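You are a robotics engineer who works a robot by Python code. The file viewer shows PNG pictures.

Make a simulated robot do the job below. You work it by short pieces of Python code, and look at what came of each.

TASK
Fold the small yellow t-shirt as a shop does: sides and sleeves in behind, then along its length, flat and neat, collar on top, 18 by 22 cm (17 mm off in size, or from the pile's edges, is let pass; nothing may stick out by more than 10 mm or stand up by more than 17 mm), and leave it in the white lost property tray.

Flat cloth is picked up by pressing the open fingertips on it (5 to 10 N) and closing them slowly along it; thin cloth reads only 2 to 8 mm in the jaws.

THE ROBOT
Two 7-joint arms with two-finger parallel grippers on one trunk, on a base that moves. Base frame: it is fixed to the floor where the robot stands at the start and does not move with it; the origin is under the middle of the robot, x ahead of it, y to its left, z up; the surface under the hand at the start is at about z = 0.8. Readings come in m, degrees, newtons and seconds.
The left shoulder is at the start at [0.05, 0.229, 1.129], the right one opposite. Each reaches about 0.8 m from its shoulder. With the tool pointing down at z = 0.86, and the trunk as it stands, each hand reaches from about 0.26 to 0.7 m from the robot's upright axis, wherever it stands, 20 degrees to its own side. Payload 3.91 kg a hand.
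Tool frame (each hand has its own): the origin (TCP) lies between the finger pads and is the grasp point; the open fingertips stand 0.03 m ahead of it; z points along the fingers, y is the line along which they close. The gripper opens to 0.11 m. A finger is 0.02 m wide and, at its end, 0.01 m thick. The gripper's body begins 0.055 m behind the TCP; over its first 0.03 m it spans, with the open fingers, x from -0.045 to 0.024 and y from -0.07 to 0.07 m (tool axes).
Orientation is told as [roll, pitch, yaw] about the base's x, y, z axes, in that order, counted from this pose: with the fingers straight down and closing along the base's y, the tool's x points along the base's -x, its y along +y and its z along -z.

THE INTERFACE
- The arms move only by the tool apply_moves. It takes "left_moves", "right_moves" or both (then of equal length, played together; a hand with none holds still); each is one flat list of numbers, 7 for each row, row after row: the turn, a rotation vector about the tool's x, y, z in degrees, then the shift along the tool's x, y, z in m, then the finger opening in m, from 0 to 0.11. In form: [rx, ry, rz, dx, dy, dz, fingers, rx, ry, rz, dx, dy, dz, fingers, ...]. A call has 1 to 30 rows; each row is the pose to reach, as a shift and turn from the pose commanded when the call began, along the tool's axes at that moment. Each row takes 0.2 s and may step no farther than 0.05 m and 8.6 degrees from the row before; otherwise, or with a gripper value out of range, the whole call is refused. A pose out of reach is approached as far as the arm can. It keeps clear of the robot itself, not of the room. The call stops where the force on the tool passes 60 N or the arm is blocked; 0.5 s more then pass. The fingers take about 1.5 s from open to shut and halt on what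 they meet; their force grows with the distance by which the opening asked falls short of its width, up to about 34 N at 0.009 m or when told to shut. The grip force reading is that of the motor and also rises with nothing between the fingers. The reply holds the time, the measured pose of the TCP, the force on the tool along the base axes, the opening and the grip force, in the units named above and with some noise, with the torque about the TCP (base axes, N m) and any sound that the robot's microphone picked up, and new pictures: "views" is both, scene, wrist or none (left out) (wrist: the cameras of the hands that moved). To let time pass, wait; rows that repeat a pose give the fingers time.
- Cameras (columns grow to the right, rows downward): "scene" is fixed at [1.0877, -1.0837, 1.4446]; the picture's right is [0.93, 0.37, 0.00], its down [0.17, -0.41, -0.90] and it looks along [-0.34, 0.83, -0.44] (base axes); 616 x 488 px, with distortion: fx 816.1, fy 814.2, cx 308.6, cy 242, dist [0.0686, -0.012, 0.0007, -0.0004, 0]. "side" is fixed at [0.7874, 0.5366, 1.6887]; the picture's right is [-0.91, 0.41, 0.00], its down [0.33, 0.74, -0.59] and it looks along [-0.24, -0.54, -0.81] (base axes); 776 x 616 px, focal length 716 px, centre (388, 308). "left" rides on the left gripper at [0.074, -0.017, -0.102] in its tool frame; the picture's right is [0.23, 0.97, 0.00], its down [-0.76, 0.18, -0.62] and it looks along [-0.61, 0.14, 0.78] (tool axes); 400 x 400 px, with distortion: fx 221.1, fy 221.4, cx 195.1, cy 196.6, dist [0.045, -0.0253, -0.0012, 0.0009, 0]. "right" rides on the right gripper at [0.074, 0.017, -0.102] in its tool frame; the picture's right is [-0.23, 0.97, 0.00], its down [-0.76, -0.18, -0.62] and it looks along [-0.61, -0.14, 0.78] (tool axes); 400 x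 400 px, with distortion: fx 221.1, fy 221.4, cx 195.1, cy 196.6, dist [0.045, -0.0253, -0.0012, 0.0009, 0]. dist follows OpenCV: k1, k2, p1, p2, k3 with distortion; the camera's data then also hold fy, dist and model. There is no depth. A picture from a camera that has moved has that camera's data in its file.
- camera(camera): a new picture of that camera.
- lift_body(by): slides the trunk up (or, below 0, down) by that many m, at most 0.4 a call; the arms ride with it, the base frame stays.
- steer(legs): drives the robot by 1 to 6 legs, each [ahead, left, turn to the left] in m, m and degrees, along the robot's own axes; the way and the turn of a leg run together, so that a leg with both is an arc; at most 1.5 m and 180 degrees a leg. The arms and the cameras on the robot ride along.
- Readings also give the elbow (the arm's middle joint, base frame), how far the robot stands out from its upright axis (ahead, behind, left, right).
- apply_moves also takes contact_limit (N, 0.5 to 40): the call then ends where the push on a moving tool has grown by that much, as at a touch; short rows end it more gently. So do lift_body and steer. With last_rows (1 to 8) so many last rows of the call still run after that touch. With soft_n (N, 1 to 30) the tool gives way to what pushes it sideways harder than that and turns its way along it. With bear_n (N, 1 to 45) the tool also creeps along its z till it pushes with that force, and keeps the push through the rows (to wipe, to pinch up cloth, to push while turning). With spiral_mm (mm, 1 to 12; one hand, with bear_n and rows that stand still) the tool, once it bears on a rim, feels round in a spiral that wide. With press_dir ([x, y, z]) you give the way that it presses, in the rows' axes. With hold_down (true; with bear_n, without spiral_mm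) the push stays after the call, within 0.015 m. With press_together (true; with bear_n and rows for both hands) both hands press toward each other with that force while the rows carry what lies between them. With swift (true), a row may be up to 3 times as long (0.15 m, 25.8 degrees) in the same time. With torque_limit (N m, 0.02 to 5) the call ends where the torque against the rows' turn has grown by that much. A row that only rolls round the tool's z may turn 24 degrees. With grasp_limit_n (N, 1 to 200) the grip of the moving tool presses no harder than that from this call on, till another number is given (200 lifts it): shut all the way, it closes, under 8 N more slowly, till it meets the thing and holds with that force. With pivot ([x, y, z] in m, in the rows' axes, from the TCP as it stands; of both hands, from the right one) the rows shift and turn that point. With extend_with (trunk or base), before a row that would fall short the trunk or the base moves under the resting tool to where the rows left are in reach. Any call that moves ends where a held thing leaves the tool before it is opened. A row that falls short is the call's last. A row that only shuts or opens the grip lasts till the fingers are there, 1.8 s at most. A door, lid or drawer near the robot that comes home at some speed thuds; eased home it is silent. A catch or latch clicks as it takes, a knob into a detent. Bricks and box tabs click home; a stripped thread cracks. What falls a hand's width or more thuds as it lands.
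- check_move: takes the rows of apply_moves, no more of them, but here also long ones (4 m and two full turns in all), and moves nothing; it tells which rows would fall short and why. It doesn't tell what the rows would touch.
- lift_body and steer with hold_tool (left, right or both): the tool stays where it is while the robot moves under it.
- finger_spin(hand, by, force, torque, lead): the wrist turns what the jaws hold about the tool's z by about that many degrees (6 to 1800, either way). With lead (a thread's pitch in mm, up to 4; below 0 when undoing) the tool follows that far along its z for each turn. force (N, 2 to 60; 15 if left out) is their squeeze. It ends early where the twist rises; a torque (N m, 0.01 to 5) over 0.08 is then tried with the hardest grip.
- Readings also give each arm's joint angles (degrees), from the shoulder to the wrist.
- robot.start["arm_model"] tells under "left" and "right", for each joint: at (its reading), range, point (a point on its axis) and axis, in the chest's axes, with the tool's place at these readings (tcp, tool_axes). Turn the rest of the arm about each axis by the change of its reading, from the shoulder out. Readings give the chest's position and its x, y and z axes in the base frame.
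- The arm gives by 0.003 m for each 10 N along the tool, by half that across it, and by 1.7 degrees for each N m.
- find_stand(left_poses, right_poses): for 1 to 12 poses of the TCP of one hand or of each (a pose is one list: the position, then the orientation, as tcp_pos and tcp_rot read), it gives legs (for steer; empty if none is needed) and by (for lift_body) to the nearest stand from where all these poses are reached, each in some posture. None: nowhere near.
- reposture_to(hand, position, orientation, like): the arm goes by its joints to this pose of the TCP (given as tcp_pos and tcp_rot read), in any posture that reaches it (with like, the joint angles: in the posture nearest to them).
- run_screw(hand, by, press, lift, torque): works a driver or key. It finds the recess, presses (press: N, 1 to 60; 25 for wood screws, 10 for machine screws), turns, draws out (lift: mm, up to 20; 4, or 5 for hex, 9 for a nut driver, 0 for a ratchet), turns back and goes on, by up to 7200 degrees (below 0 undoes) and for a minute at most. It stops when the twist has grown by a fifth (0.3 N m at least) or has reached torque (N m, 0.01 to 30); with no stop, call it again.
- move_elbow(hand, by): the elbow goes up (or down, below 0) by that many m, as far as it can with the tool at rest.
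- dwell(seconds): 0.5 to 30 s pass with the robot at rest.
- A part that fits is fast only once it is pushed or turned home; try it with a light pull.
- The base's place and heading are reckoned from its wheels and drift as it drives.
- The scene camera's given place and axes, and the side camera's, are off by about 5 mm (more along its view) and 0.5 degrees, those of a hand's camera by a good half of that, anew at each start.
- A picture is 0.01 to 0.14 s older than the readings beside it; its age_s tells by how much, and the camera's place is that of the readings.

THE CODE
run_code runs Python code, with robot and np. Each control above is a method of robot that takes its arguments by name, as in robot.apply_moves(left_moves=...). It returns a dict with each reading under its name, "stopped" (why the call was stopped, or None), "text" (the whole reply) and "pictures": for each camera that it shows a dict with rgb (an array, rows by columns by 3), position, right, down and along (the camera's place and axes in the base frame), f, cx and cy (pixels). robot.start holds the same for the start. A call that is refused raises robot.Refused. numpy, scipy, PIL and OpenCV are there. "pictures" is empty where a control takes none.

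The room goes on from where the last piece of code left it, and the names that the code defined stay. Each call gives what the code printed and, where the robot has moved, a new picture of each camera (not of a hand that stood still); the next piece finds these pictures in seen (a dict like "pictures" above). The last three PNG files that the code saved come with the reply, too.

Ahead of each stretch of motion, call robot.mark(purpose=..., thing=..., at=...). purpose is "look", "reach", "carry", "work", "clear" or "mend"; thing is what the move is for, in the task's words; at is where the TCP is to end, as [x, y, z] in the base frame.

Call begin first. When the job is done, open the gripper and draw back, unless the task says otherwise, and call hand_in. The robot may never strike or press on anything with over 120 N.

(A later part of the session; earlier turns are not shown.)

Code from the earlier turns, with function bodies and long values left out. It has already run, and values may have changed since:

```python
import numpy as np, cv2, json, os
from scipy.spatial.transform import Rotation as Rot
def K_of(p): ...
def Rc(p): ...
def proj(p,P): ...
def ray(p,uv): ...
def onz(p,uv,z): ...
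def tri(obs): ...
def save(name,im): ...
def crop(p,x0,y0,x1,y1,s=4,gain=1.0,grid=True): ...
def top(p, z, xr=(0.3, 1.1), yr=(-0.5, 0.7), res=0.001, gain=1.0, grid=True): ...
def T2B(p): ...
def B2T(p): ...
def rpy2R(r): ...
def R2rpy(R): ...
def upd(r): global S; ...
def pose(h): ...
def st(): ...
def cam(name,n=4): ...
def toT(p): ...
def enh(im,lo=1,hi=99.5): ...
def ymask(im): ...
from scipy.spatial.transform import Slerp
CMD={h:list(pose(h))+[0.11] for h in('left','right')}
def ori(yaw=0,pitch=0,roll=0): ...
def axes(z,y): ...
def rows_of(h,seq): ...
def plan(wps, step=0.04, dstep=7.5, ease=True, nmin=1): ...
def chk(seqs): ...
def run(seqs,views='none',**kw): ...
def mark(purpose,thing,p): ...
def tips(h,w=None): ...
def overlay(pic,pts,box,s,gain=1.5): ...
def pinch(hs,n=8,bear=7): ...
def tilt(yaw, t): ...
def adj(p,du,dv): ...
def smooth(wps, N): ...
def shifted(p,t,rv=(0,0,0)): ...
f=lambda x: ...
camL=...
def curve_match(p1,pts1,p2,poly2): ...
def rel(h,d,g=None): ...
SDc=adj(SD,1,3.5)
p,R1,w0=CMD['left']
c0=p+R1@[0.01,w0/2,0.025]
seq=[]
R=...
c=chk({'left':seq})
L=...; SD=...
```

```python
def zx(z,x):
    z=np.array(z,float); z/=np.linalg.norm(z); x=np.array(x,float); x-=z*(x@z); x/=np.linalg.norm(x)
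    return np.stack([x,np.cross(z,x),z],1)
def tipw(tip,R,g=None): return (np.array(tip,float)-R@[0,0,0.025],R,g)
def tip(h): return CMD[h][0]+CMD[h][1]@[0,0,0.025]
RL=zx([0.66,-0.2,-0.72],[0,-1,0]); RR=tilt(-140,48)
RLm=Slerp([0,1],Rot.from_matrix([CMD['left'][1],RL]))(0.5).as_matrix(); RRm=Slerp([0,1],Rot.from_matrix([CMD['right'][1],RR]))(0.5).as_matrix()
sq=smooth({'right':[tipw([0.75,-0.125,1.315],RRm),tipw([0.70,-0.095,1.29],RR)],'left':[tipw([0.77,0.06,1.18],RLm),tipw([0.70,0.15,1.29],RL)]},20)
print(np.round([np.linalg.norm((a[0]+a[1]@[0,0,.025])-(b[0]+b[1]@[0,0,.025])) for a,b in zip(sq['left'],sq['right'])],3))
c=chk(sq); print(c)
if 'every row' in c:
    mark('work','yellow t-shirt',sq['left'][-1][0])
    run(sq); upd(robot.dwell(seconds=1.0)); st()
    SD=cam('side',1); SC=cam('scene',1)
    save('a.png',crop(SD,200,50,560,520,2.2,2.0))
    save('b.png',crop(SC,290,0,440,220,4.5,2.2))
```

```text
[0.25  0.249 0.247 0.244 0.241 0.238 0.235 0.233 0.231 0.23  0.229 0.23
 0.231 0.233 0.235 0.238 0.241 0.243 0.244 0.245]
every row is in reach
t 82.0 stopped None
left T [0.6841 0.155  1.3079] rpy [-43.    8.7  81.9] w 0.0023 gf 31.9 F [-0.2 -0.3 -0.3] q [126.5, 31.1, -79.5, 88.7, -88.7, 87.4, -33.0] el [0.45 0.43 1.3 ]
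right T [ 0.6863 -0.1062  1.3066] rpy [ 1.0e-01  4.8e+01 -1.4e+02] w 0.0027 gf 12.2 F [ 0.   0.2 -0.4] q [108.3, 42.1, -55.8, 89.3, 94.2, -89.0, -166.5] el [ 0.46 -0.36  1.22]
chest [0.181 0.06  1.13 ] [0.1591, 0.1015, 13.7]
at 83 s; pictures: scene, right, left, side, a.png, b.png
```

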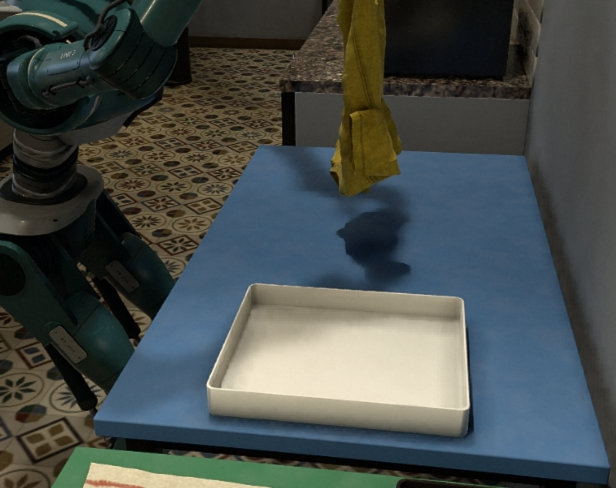

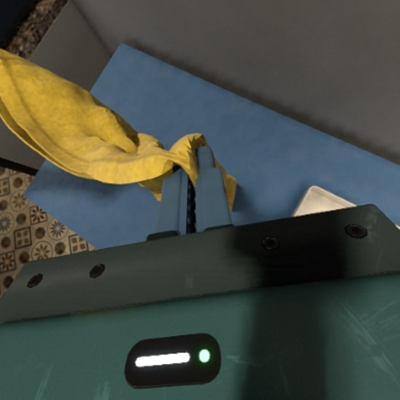

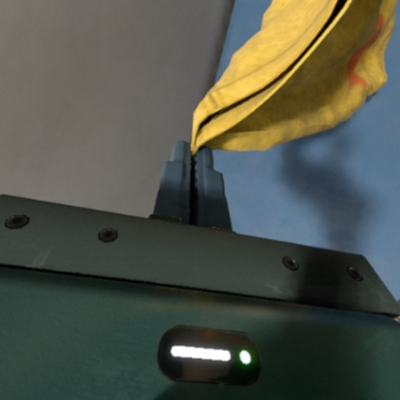

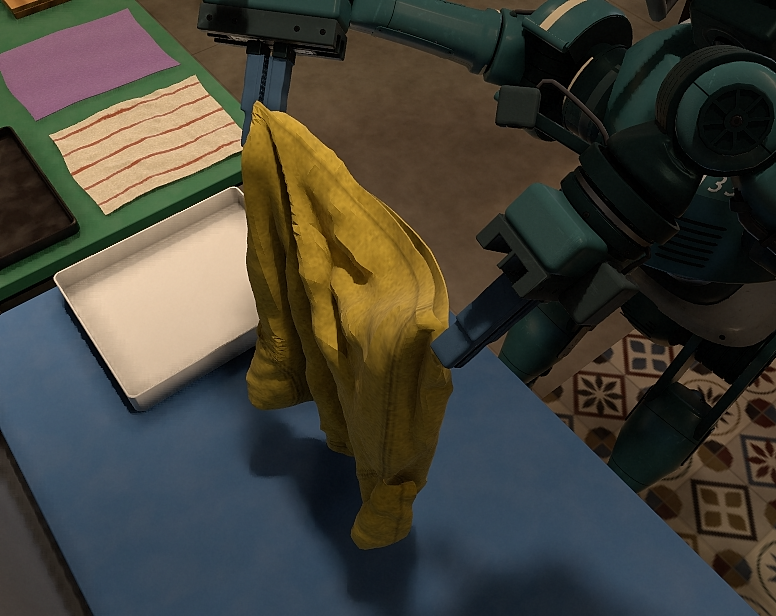

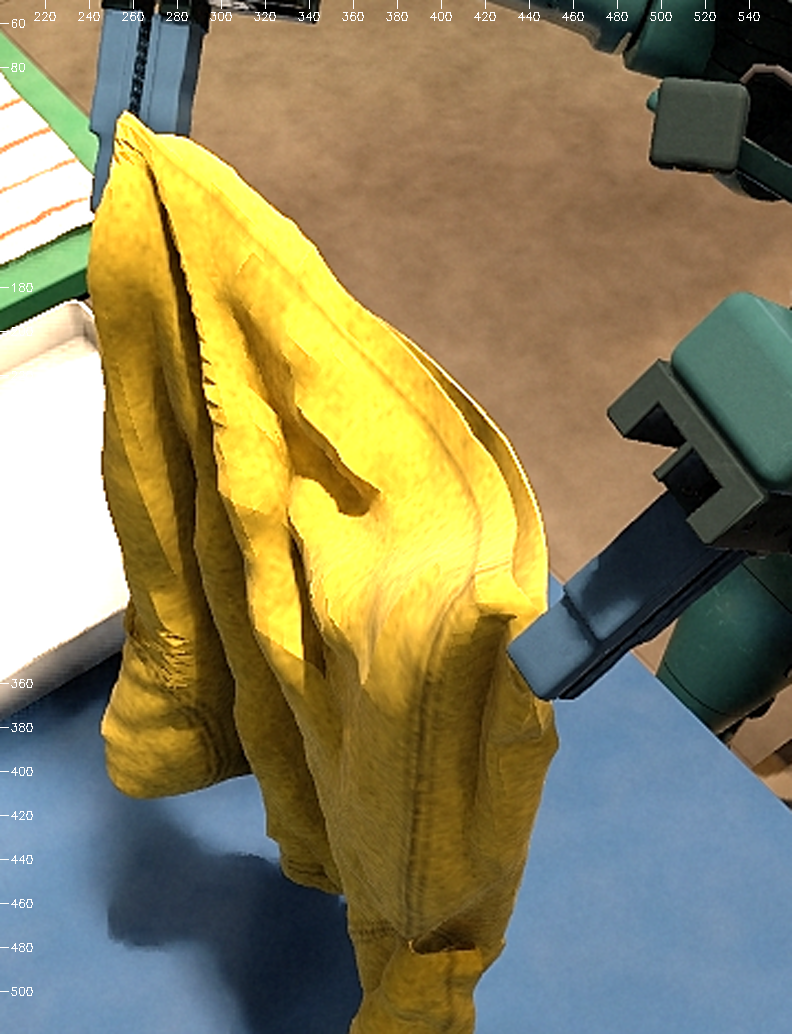

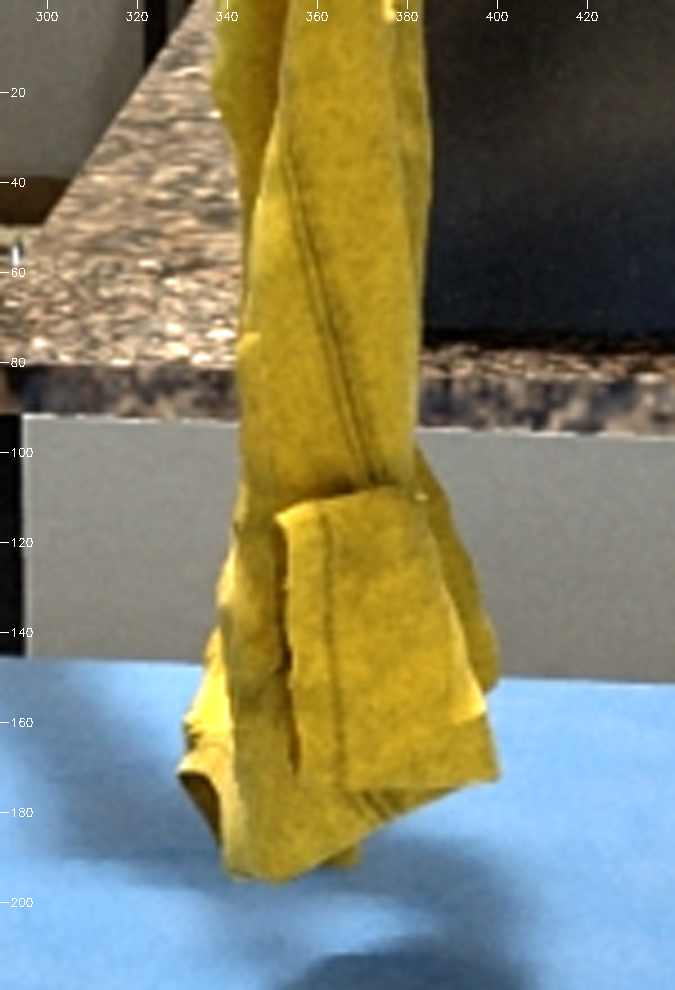

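```python
sq=smooth({'right':[tipw([0.70,-0.11,1.29],RR)],'left':[tipw([0.70,0.168,1.29],RL)]},5)
mark('work','yellow t-shirt',sq['left'][-1][0])
run(sq); st()
SD=cam('side',1); SC=cam('scene',1); L=camL(1); Rr=cam('right',1)
save('a.png',crop(SD,200,50,560,600,1.9,1.7))
save('b.png',crop(SC,290,0,440,220,4.5,2.2))
save('c.png',np.hstack([crop(L,160,0,400,240,2.5,1.0),crop(Rr,0,20,260,260,2.5,1.0)]))
```

```text
t 84.1 stopped None
left T [0.6831 0.1732 1.3079] rpy [-43.1   8.7  81.8] w 0.0023 gf 31.2 F [-0.2 -0.5  0. ] q [126.3, 33.9, -79.0, 89.8, -88.4, 87.7, -34.7] el [0.45 0.45 1.29]
right T [ 0.6859 -0.1212  1.3064] rpy [ 1.0e-01  4.8e+01 -1.4e+02] w 0.0027 gf 11.8 F [-0.   0.3 -0.4] q [107.7, 43.8, -55.0, 89.1, 94.9, -89.5, -168.3] el [ 0.45 -0.37  1.21]
chest [0.181 0.06  1.13 ] [0.1591, 0.1015, 13.7]
at 85 s; pictures: scene, right, left, side, a.png, b.png, c.png
```

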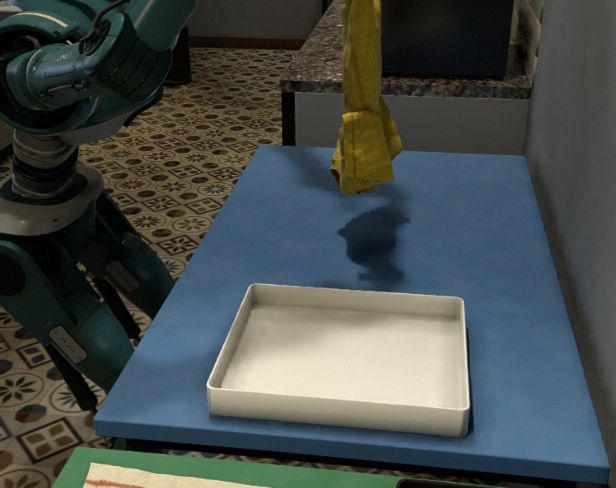

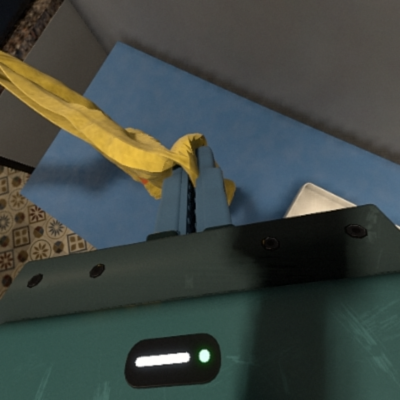

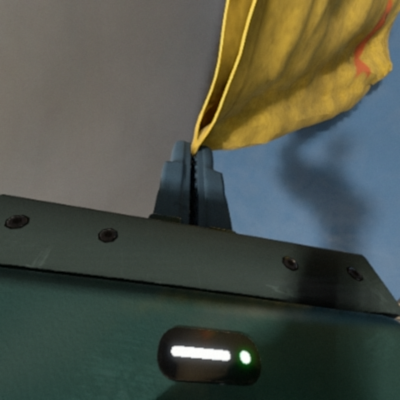

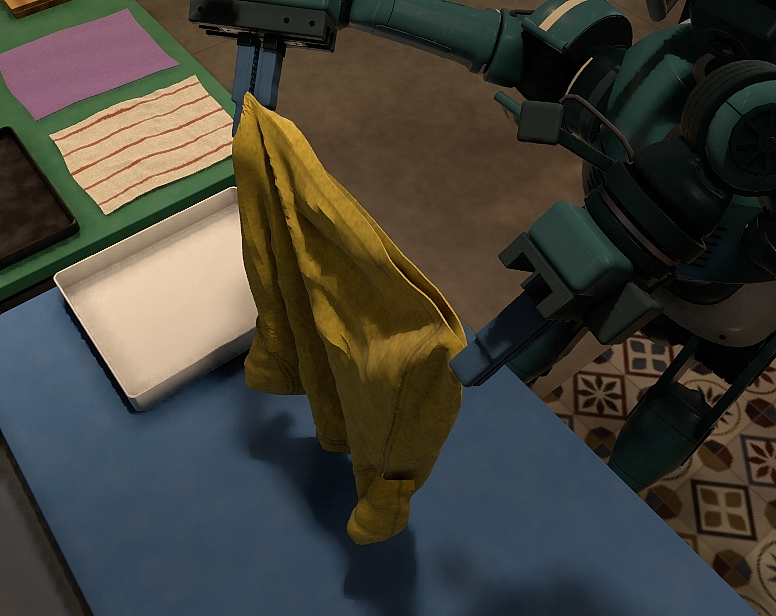

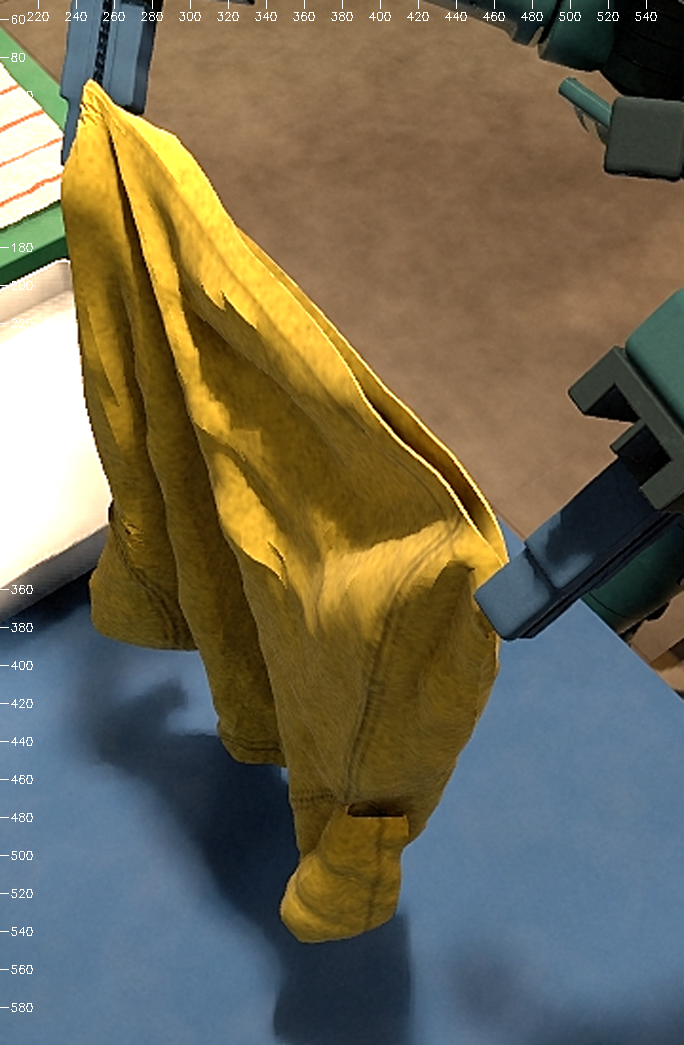

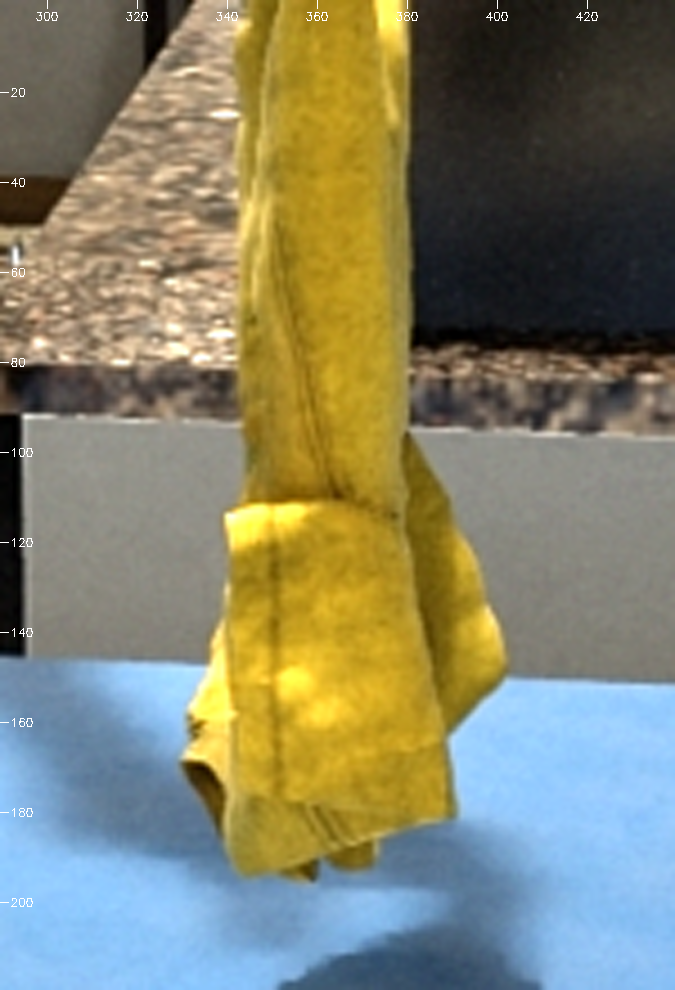

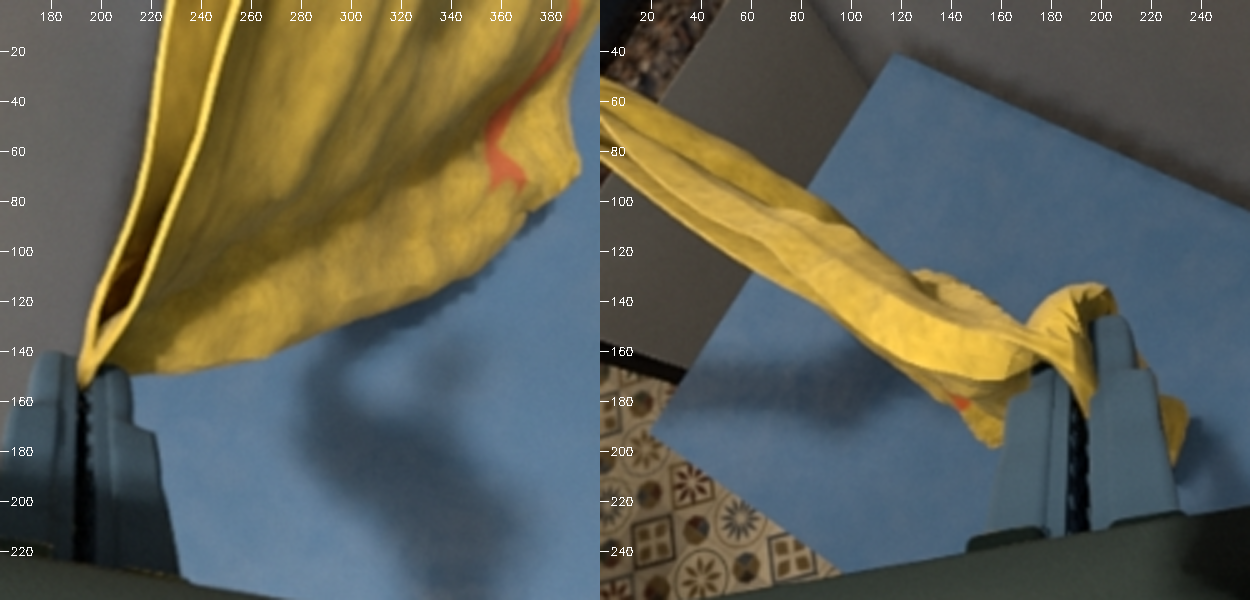

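```python
vl,vr=0.188,-0.092
RL1=zx([0.5,-0.45,-0.74],[0,-1,0]); RR1=tilt(-140,48)
RL2=zx([0.72,-0.1,-0.69],[0,-1,0]); RR2=tilt(-160,50)
def two(u,z,RLx,RRx): return tipw([u,vl,z],RLx),tipw([u,vr,z],RRx)
a=two(0.555,1.225,RL1,RR1)
sqA=smooth({'left':[a[0]],'right':[a[1]]},9)
print(chk(sqA))
b=[two(0.60,1.165,RL1,RR1),two(0.78,0.99,RL2,tilt(-150,50)),two(0.945,0.835,RL2,RR2)]
keep={h:list(CMD[h]) for h in CMD}
for h in CMD: CMD[h]=list(sqA[h][-1])
sqB=smooth({'left':[x[0] for x in b],'right':[x[1] for x in b]},20)
for h in CMD: CMD[h]=keep[h]
sq={h:sqA[h]+sqB[h] for h in sqA}
print(chk(sq))
```

```text
every row is in reach
every row is in reach
at 85 s; pictures: scene, side
```

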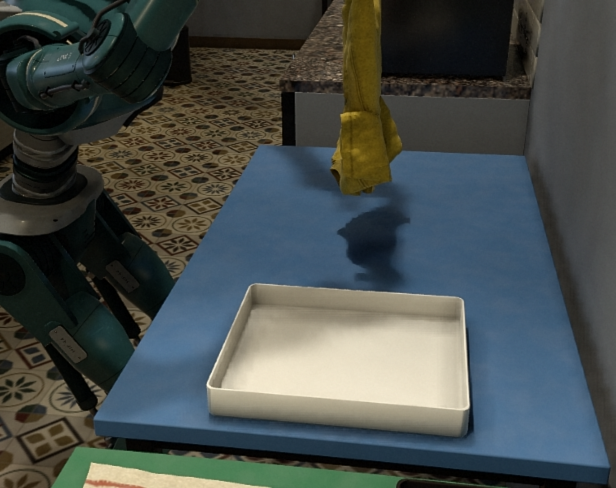

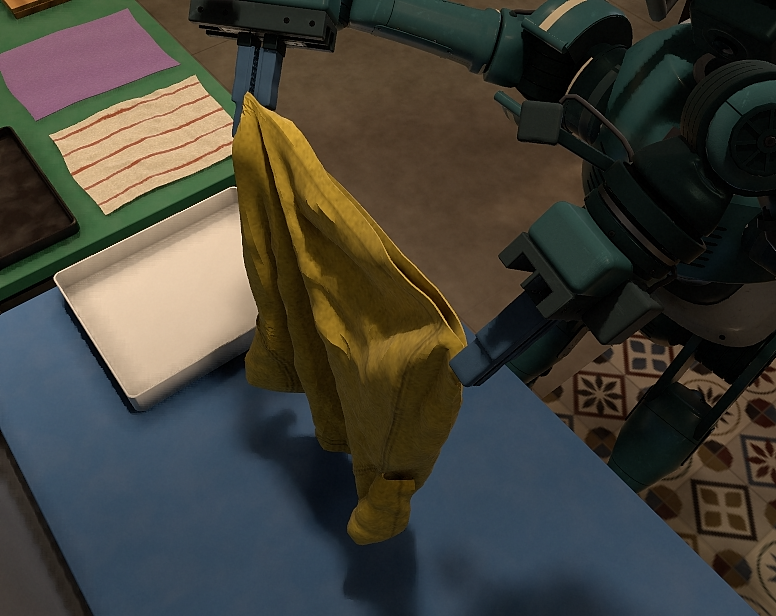

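```python
mark('work','yellow t-shirt',sq['left'][-1][0])
run(sq); st()
SD=cam('side',2); SC=cam('scene',2)
save('a.png',crop(SD,180,300,620,616,2.4,1.7))
save('b.png',crop(SC,270,130,540,300,4,1.6))
```

```text
t 91.8 stopped None
left T [0.9257 0.1887 0.851 ] rpy [-46.3   4.1  85.8] w 0.0023 gf 32.1 F [-0.2 -0.3  0.4] q [77.9, 12.8, -97.4, 42.6, -120.5, 34.0, -42.9] el [0.53 0.34 1.06]
right T [ 0.9272 -0.0979  0.8514] rpy [  -0.2   50.  -160.2] w 0.0027 gf 11.8 F [-0.3  0.4  0.2] q [69.4, 18.8, -76.2, 43.7, 65.6, -30.9, -172.2] el [ 0.51 -0.25  1.03]
chest [0.181 0.06  1.13 ] [0.1591, 0.1015, 13.7]
at 92 s; pictures: scene, right, left, side, a.png, b.png
```

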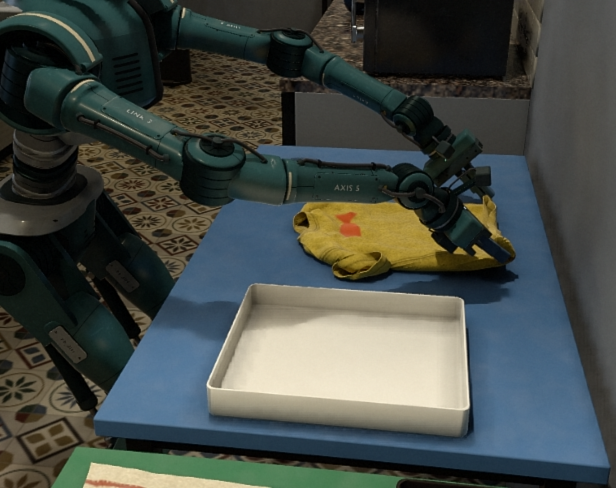

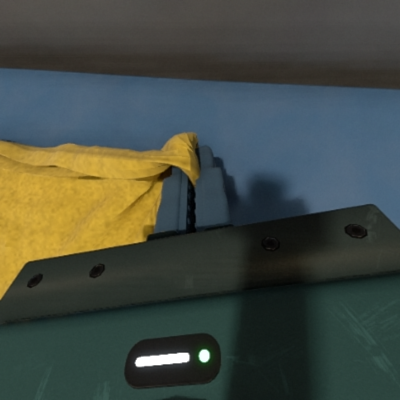

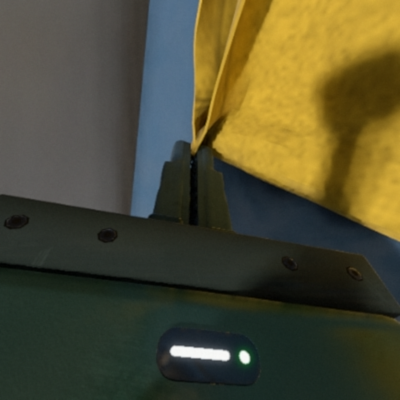

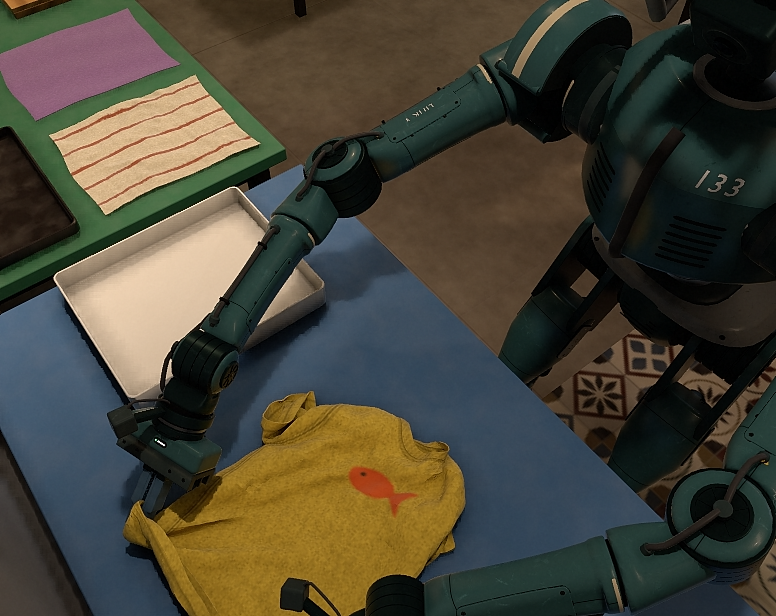

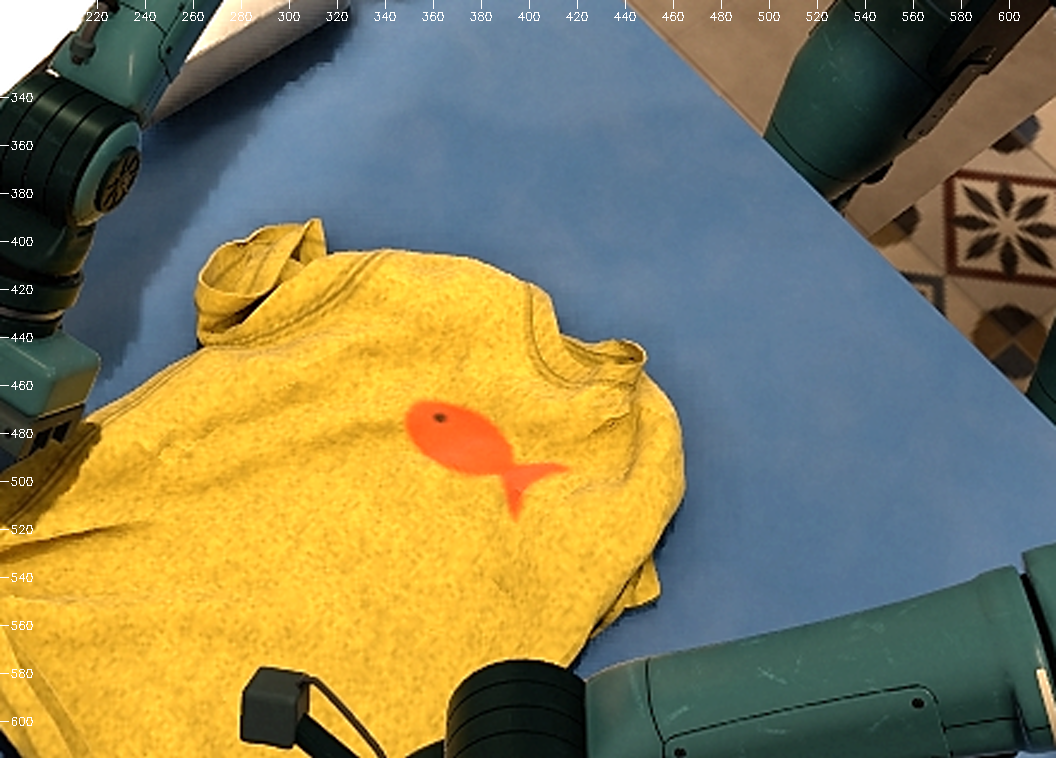

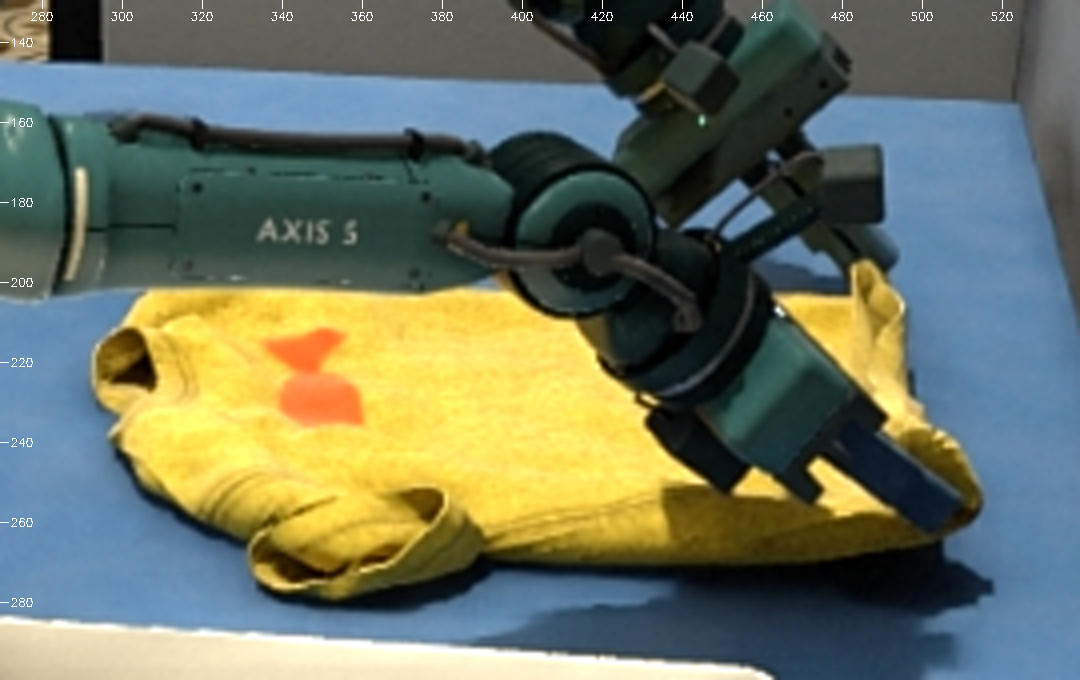

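```python
print(onz(SD,[(340,404),(452,525),(400,418),(446,445),(425,462)],0.81).round(3))
RLv=ori(90); RRv=ori(-270)
pl,Rl,_=CMD['left']; pr,Rr_,_=CMD['right']
sq1={'left':[(pl,Rl,0.02),(pl+[-0.004,0.008,0.012],Rl,0.03)],'right':[(pr,Rr_,0.025),(pr-0.012*Rr_[:,2],Rr_,0.035)]}
keep={h:list(CMD[h]) for h in CMD}
for h in CMD: CMD[h]=list(sq1[h][-1])
sq2=plan({'left':[(pl+[-0.04,0.02,0.07],Rl,0.04),([0.60,0.17,0.98],RLv,0.05)],'right':[(pr-0.08*Rr_[:,2]+[0,-0.005,0.015],tilt(-170,46),0.04),([0.62,-0.09,0.98],RRv,0.05)]})
for h in CMD: CMD[h]=keep[h]
sq={h:sq1[h]+sq2[h] for h in sq1}
c=chk(sq); print(len(sq['left']),c)
if 'every row' in c:
    mark('reach','yellow t-shirt shoulders',[0.60,0.17,0.98])
    run(sq); st()
    SD=cam('side',3); SC=cam('scene',3); L=camL(3); Rr=cam('right',3)
    save('a.png',top(SD,0.803,(0.45,1.0),(-0.22,0.3),0.0006,1.5))
    save('b.png',np.hstack([top(L,0.81,(0.45,0.8),(-0.05,0.28),0.0006,1.0),top(Rr,0.81,(0.45,0.8),(-0.22,0.11),0.0006,1.2)]))
    save('c.png',crop(SC,270,130,540,300,4,1.6))
```

```text
[[ 0.652 -0.087  0.81 ]
 [ 0.64   0.137  0.81 ]
 [ 0.599 -0.019  0.81 ]
 [ 0.576  0.05   0.81 ]
 [ 0.613  0.052  0.81 ]]
20 every row is in reach
t 97.3 stopped None
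left T [0.5989 0.1705 0.9808] rpy [ 0.   0.  89.9] w 0.0499 gf 0.2 F [ 0.  -0.2  0.3] q [100.2, 35.3, -94.5, 108.6, -81.7, 88.7, -17.1] el [0.49 0.45 1.18]
right T [ 0.6202 -0.0902  0.9798] rpy [ 0.1  0.1 90.1] w 0.0495 gf 0.0 F [-0.1  0.1  0.2] q [85.3, 39.4, -76.8, 105.9, 89.4, -101.0, -24.1] el [ 0.48 -0.35  1.11]
chest [0.181 0.06  1.13 ] [0.1591, 0.1015, 13.7]
at 97 s; pictures: scene, right, left, side, a.png, b.png, c.png
```

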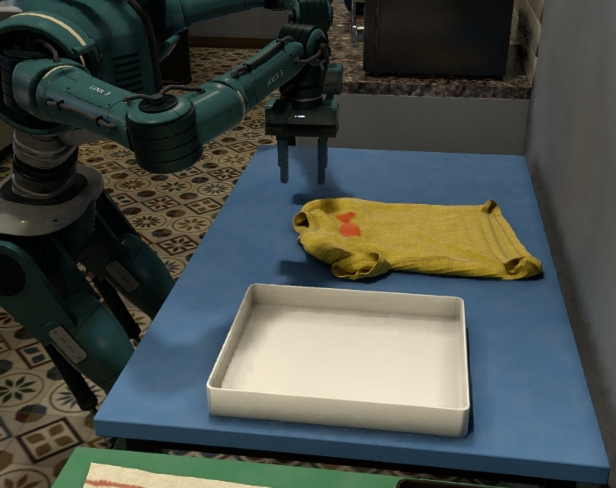

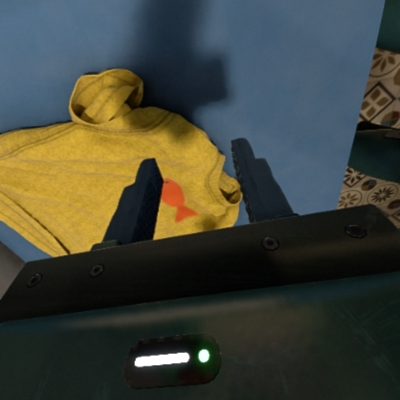

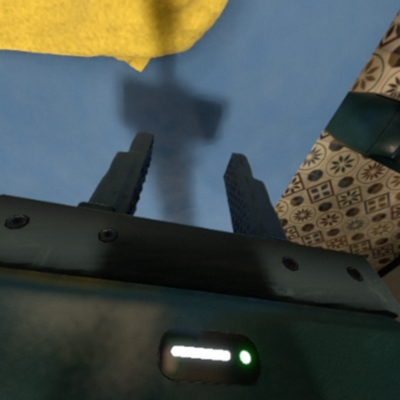

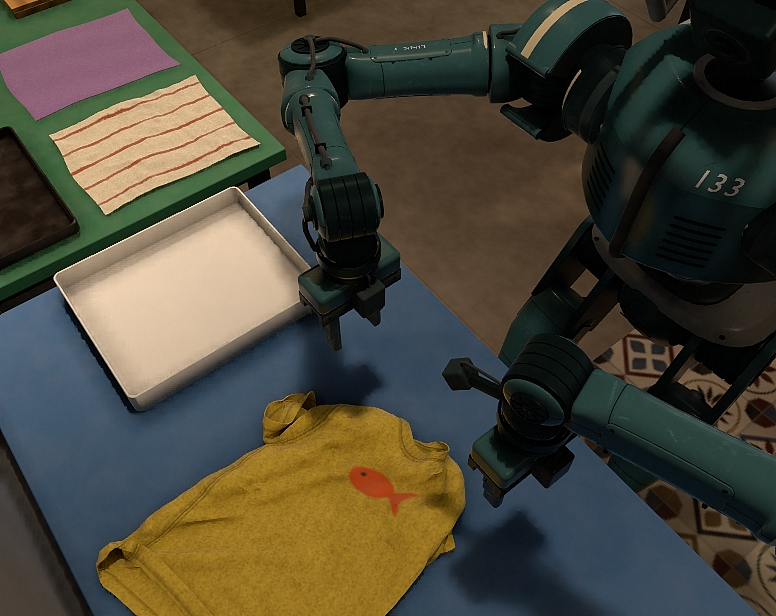

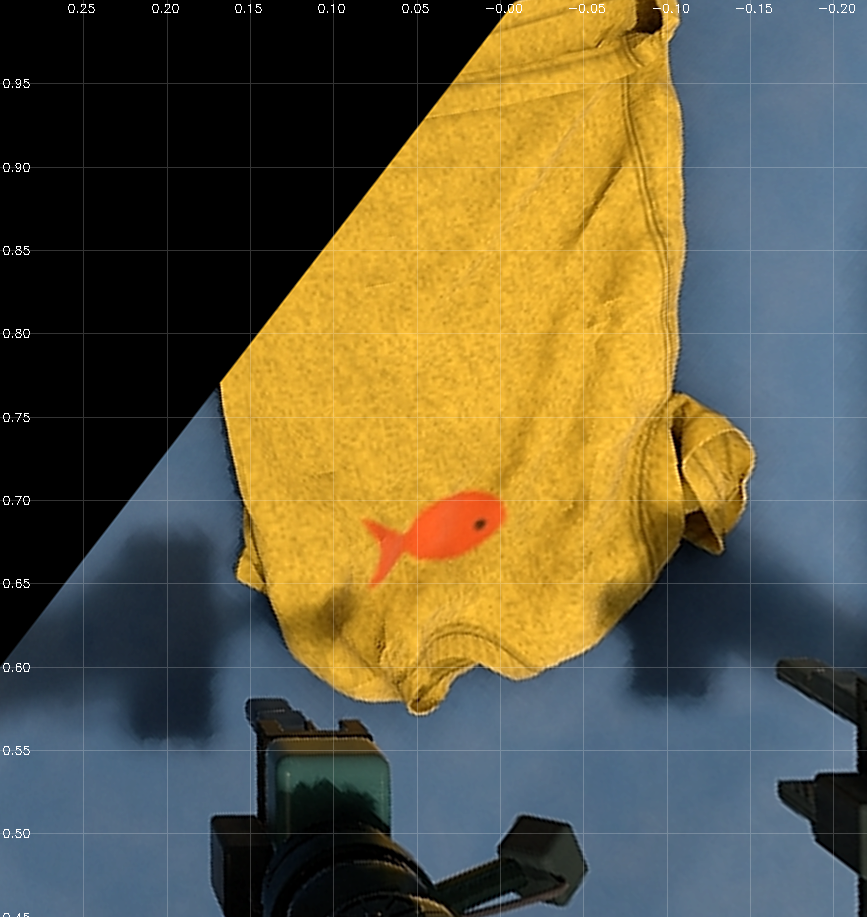

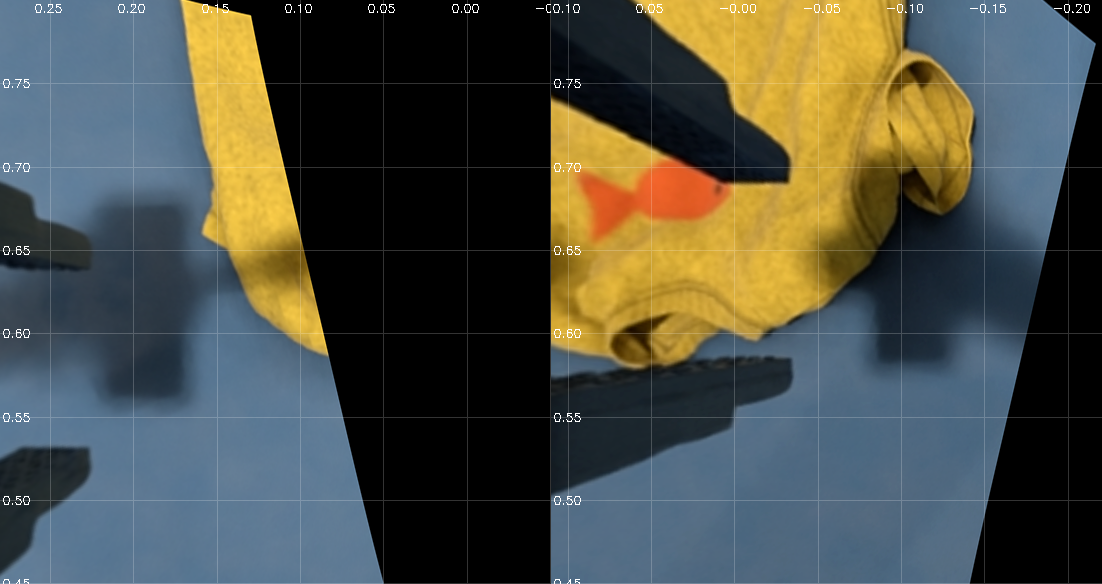

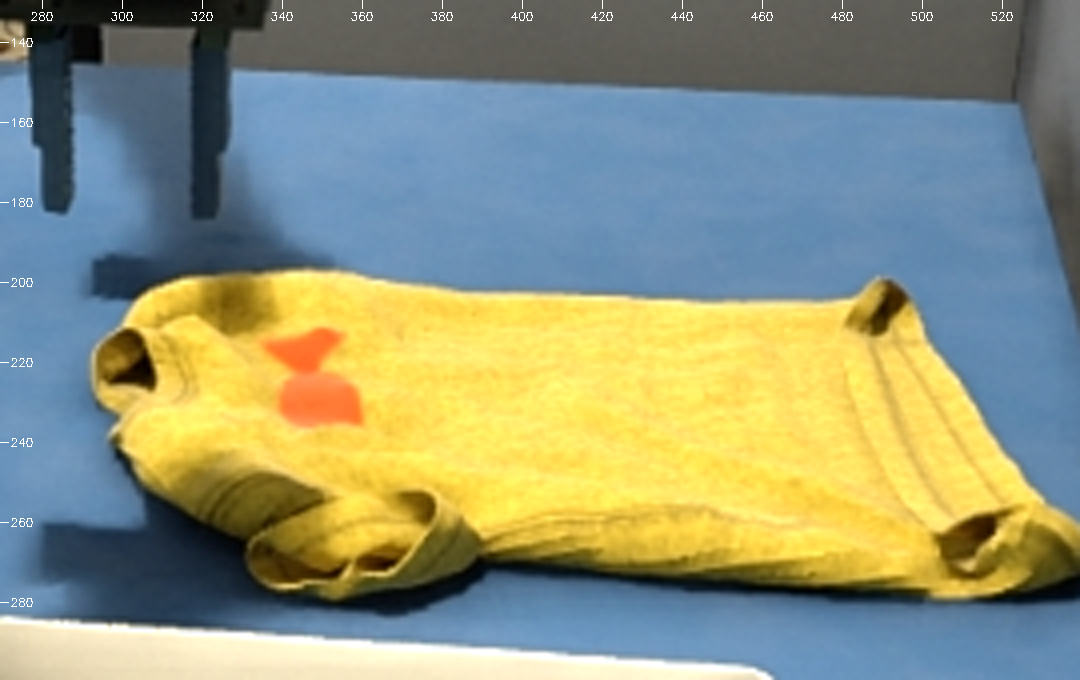

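```python
SD=cam('side',6)
save('a.png',crop(SD,380,420,480,600,6,2.0))
save('b.png',crop(SD,250,380,430,480,6,1.8))
save('c.png',crop(Rr,60,60,260,240,5,1.3))
for n,a,b,c in [('neckR',(401,418),(222,157),(298,238)),('collar top',(448,447),(238,195),(295,218)),('fish eye',(363,474),(163,184),(350,232)),('sleeve tip',(313,391),(142,80),(332,268))]:
    print(n,tri([(SD,a),(Rr,b)]))
print('tri',tri([(adj(SD,1,3.5),(455,549)),(L,(142,72))]))
```

```text
neckR (array([ 0.60001141, -0.01582404,  0.81631597]), [array([ 0.1, -0. ]), array([-0.2, -0. ])])
collar top (array([0.58191458, 0.05523407, 0.8167192 ]), [array([-2.8,  1.5]), array([2.7, 0.5])])
fish eye (array([0.69015322, 0.01385889, 0.81028377]), [array([-2.1,  0.4]), array([1.8, 0.5])])
sleeve tip (array([ 0.6705207 , -0.12535739,  0.81345649]), [array([-0.1,  0. ]), array([-0., -0.])])
tri (array([0.65680267, 0.15846046, 0.81551608]), [array([-0.6, -0. ]), array([0.4, 0.7])])
at 97 s; pictures: a.png, b.png, c.png
```

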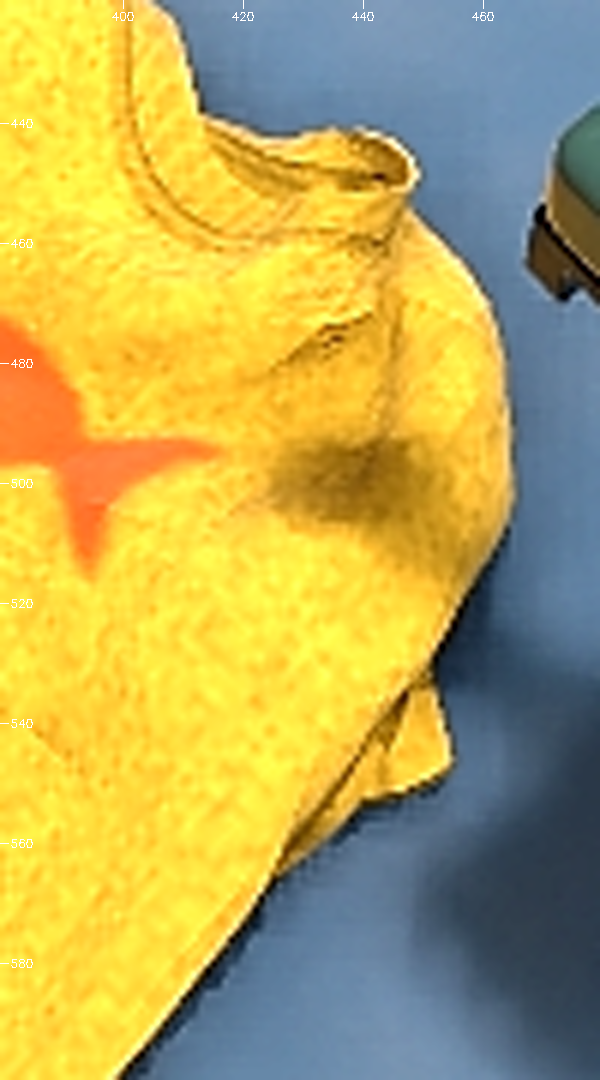

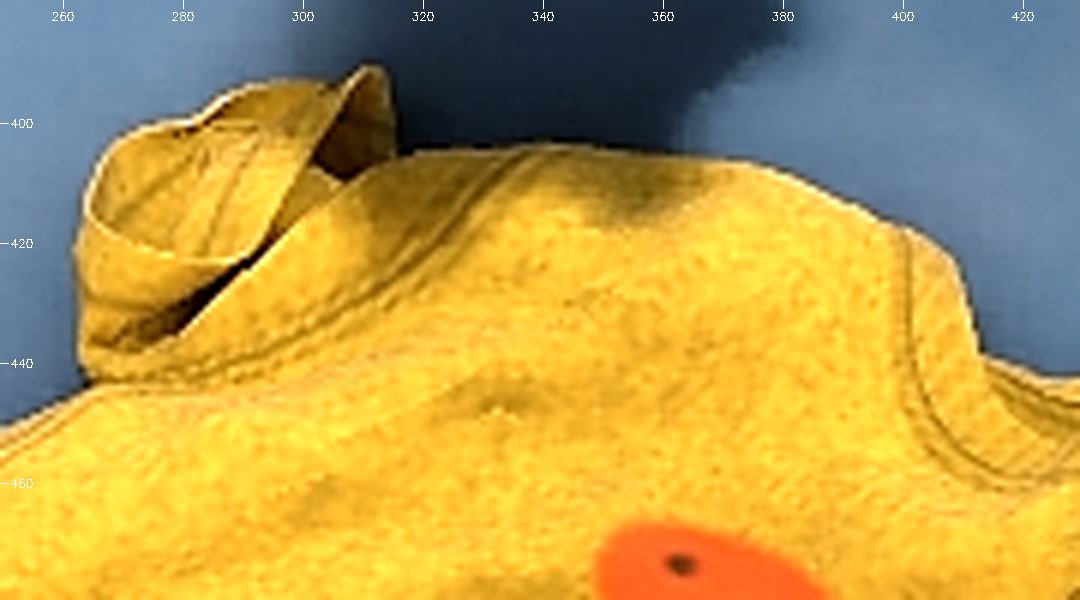

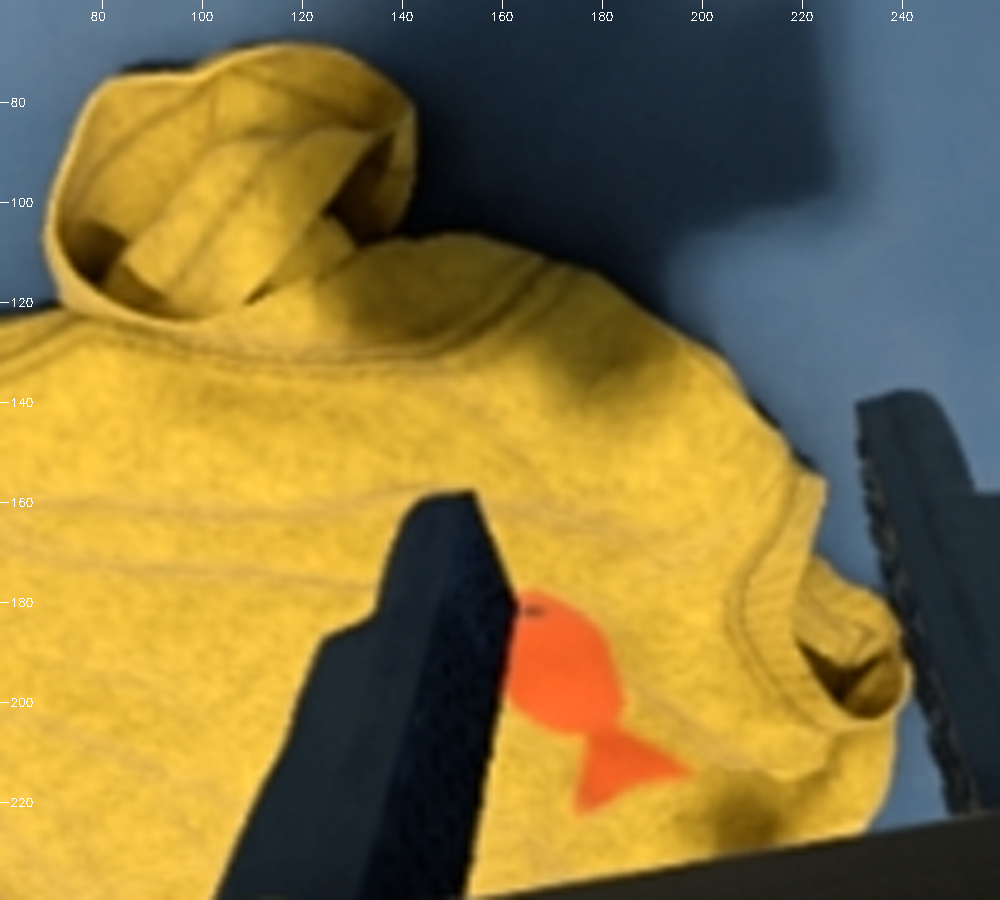

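```python
def test(lw,rw):
    sq=plan({'left':[(p,R,0.04) for p,R in lw],'right':[(p,R,0.04) for p,R in rw]},step=0.045,ease=False)
    return chk(sq)
v0=0.06
def fwd(yaw,t): return Rot.from_euler('y',-t,degrees=True).as_matrix()@ori(yaw)   # fingers tipped away from the robot
for yl,yr in [(180,0),(0,0),(180,180)]:
    print('left fold',yl,yr,test([([0.70,0.27,0.95],fwd((90+yl)/2,5)),([0.77,v0+0.21,0.83],fwd(yl,15)),([0.77,v0+0.09,0.93],fwd(yl,15)),([0.77,v0-0.04,0.85],fwd(yl,15))],
      [([0.52,0.05,0.93],fwd((90+yr)/2,0)),([0.475,v0+0.14,0.83],fwd(yr,0)),([0.475,v0+0.09,0.88],fwd(yr,0)),([0.475,v0+0.04,0.85],fwd(yr,0))]))
for yl,yr in [(180,0),(0,0),(180,180)]:
    print('right fold',yl,yr,test([([0.52,0.08,0.93],fwd((90+yl)/2,0)),([0.475,v0-0.14,0.83],fwd(yl,0)),([0.475,v0-0.09,0.88],fwd(yl,0)),([0.475,v0-0.04,0.85],fwd(yl,0))],
      [([0.70,-0.15,0.95],fwd((90+yr)/2,5)),([0.77,v0-0.21,0.83],fwd(yr,15)),([0.77,v0-0.09,0.93],fwd(yr,15)),([0.77,v0+0.04,0.85],fwd(yr,15))]))
```

```text
left fold 180 0 every row is in reach
left fold 0 0 every row is in reach
left fold 180 180 every row is in reach
right fold 180 0 every row is in reach
right fold 0 0 every row is in reach
right fold 180 180 every row is in reach
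at 97 s; pictures: scene, side
```

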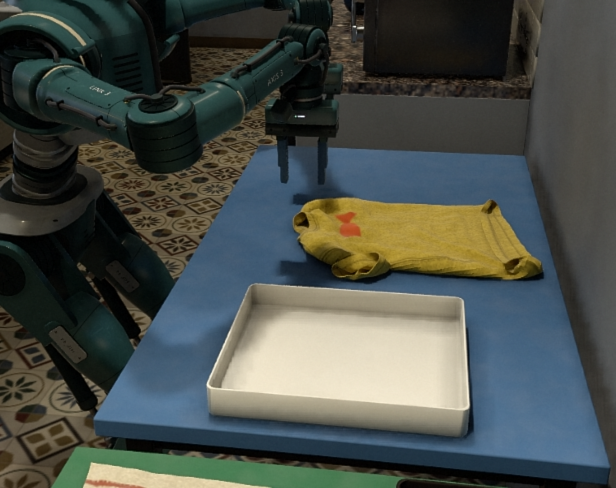

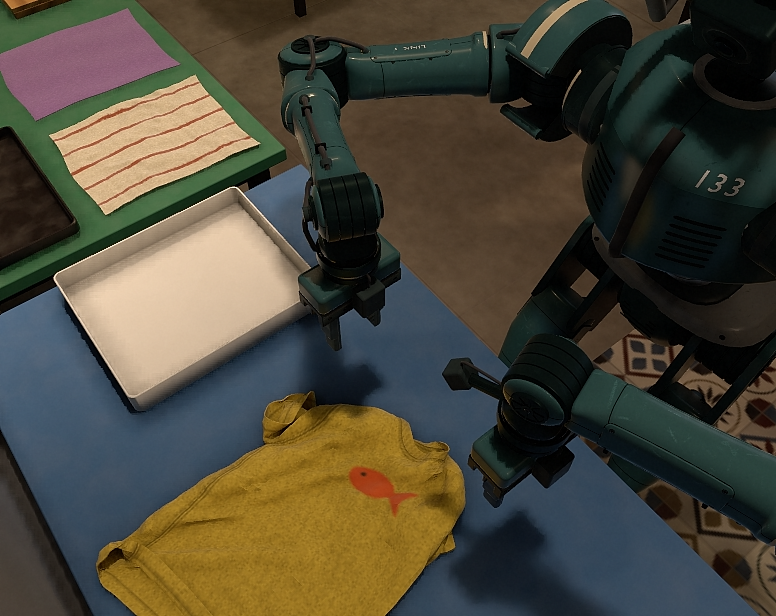

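```python
gl=np.array([0.660,0.166,0.868]); gr=np.array([0.680,-0.130,0.868])
sq=plan({'left':[(gl,ori(105),0.045)],'right':[(gr,ori(90),0.05)]},step=0.03)
c=chk(sq); print(len(sq['left']),c)
if 'every row' in c:
    mark('reach','yellow t-shirt sleeve ends',gl)
    run(sq); st()
    Lp,Rp=L,Rr
    L=camL(3); Rr=cam('right',3); SC=cam('scene',2); SD=cam('side',2)
    def below(h,z):
        t=tips(h); t[:,2]=z; return t
    save('a.png',overlay(L,below('left',0.803),(100,30,300,200),5,1.2))
    save('b.png',overlay(Rr,below('right',0.803),(90,30,290,200),5,1.5))
```

```text
6 every row is in reach
t 99.1 stopped None
left T [0.6585 0.1657 0.8681] rpy [  0.2   0.  104.7] w 0.0472 gf 0.0 F [0.  0.  0.3] q [88.2, 28.9, -100.4, 92.4, -91.9, 78.8, -11.4] el [0.51 0.42 1.12]
right T [ 0.6797 -0.1308  0.8678] rpy [ 0.1  0.1 90.1] w 0.0495 gf 0.0 F [-0.1  0.2  0. ] q [75.0, 39.3, -81.5, 90.9, 78.4, -89.3, -39.3] el [ 0.48 -0.35  1.07]
chest [0.181 0.06  1.13 ] [0.1591, 0.1015, 13.7]
at 99 s; pictures: scene, right, left, side, a.png, b.png
```

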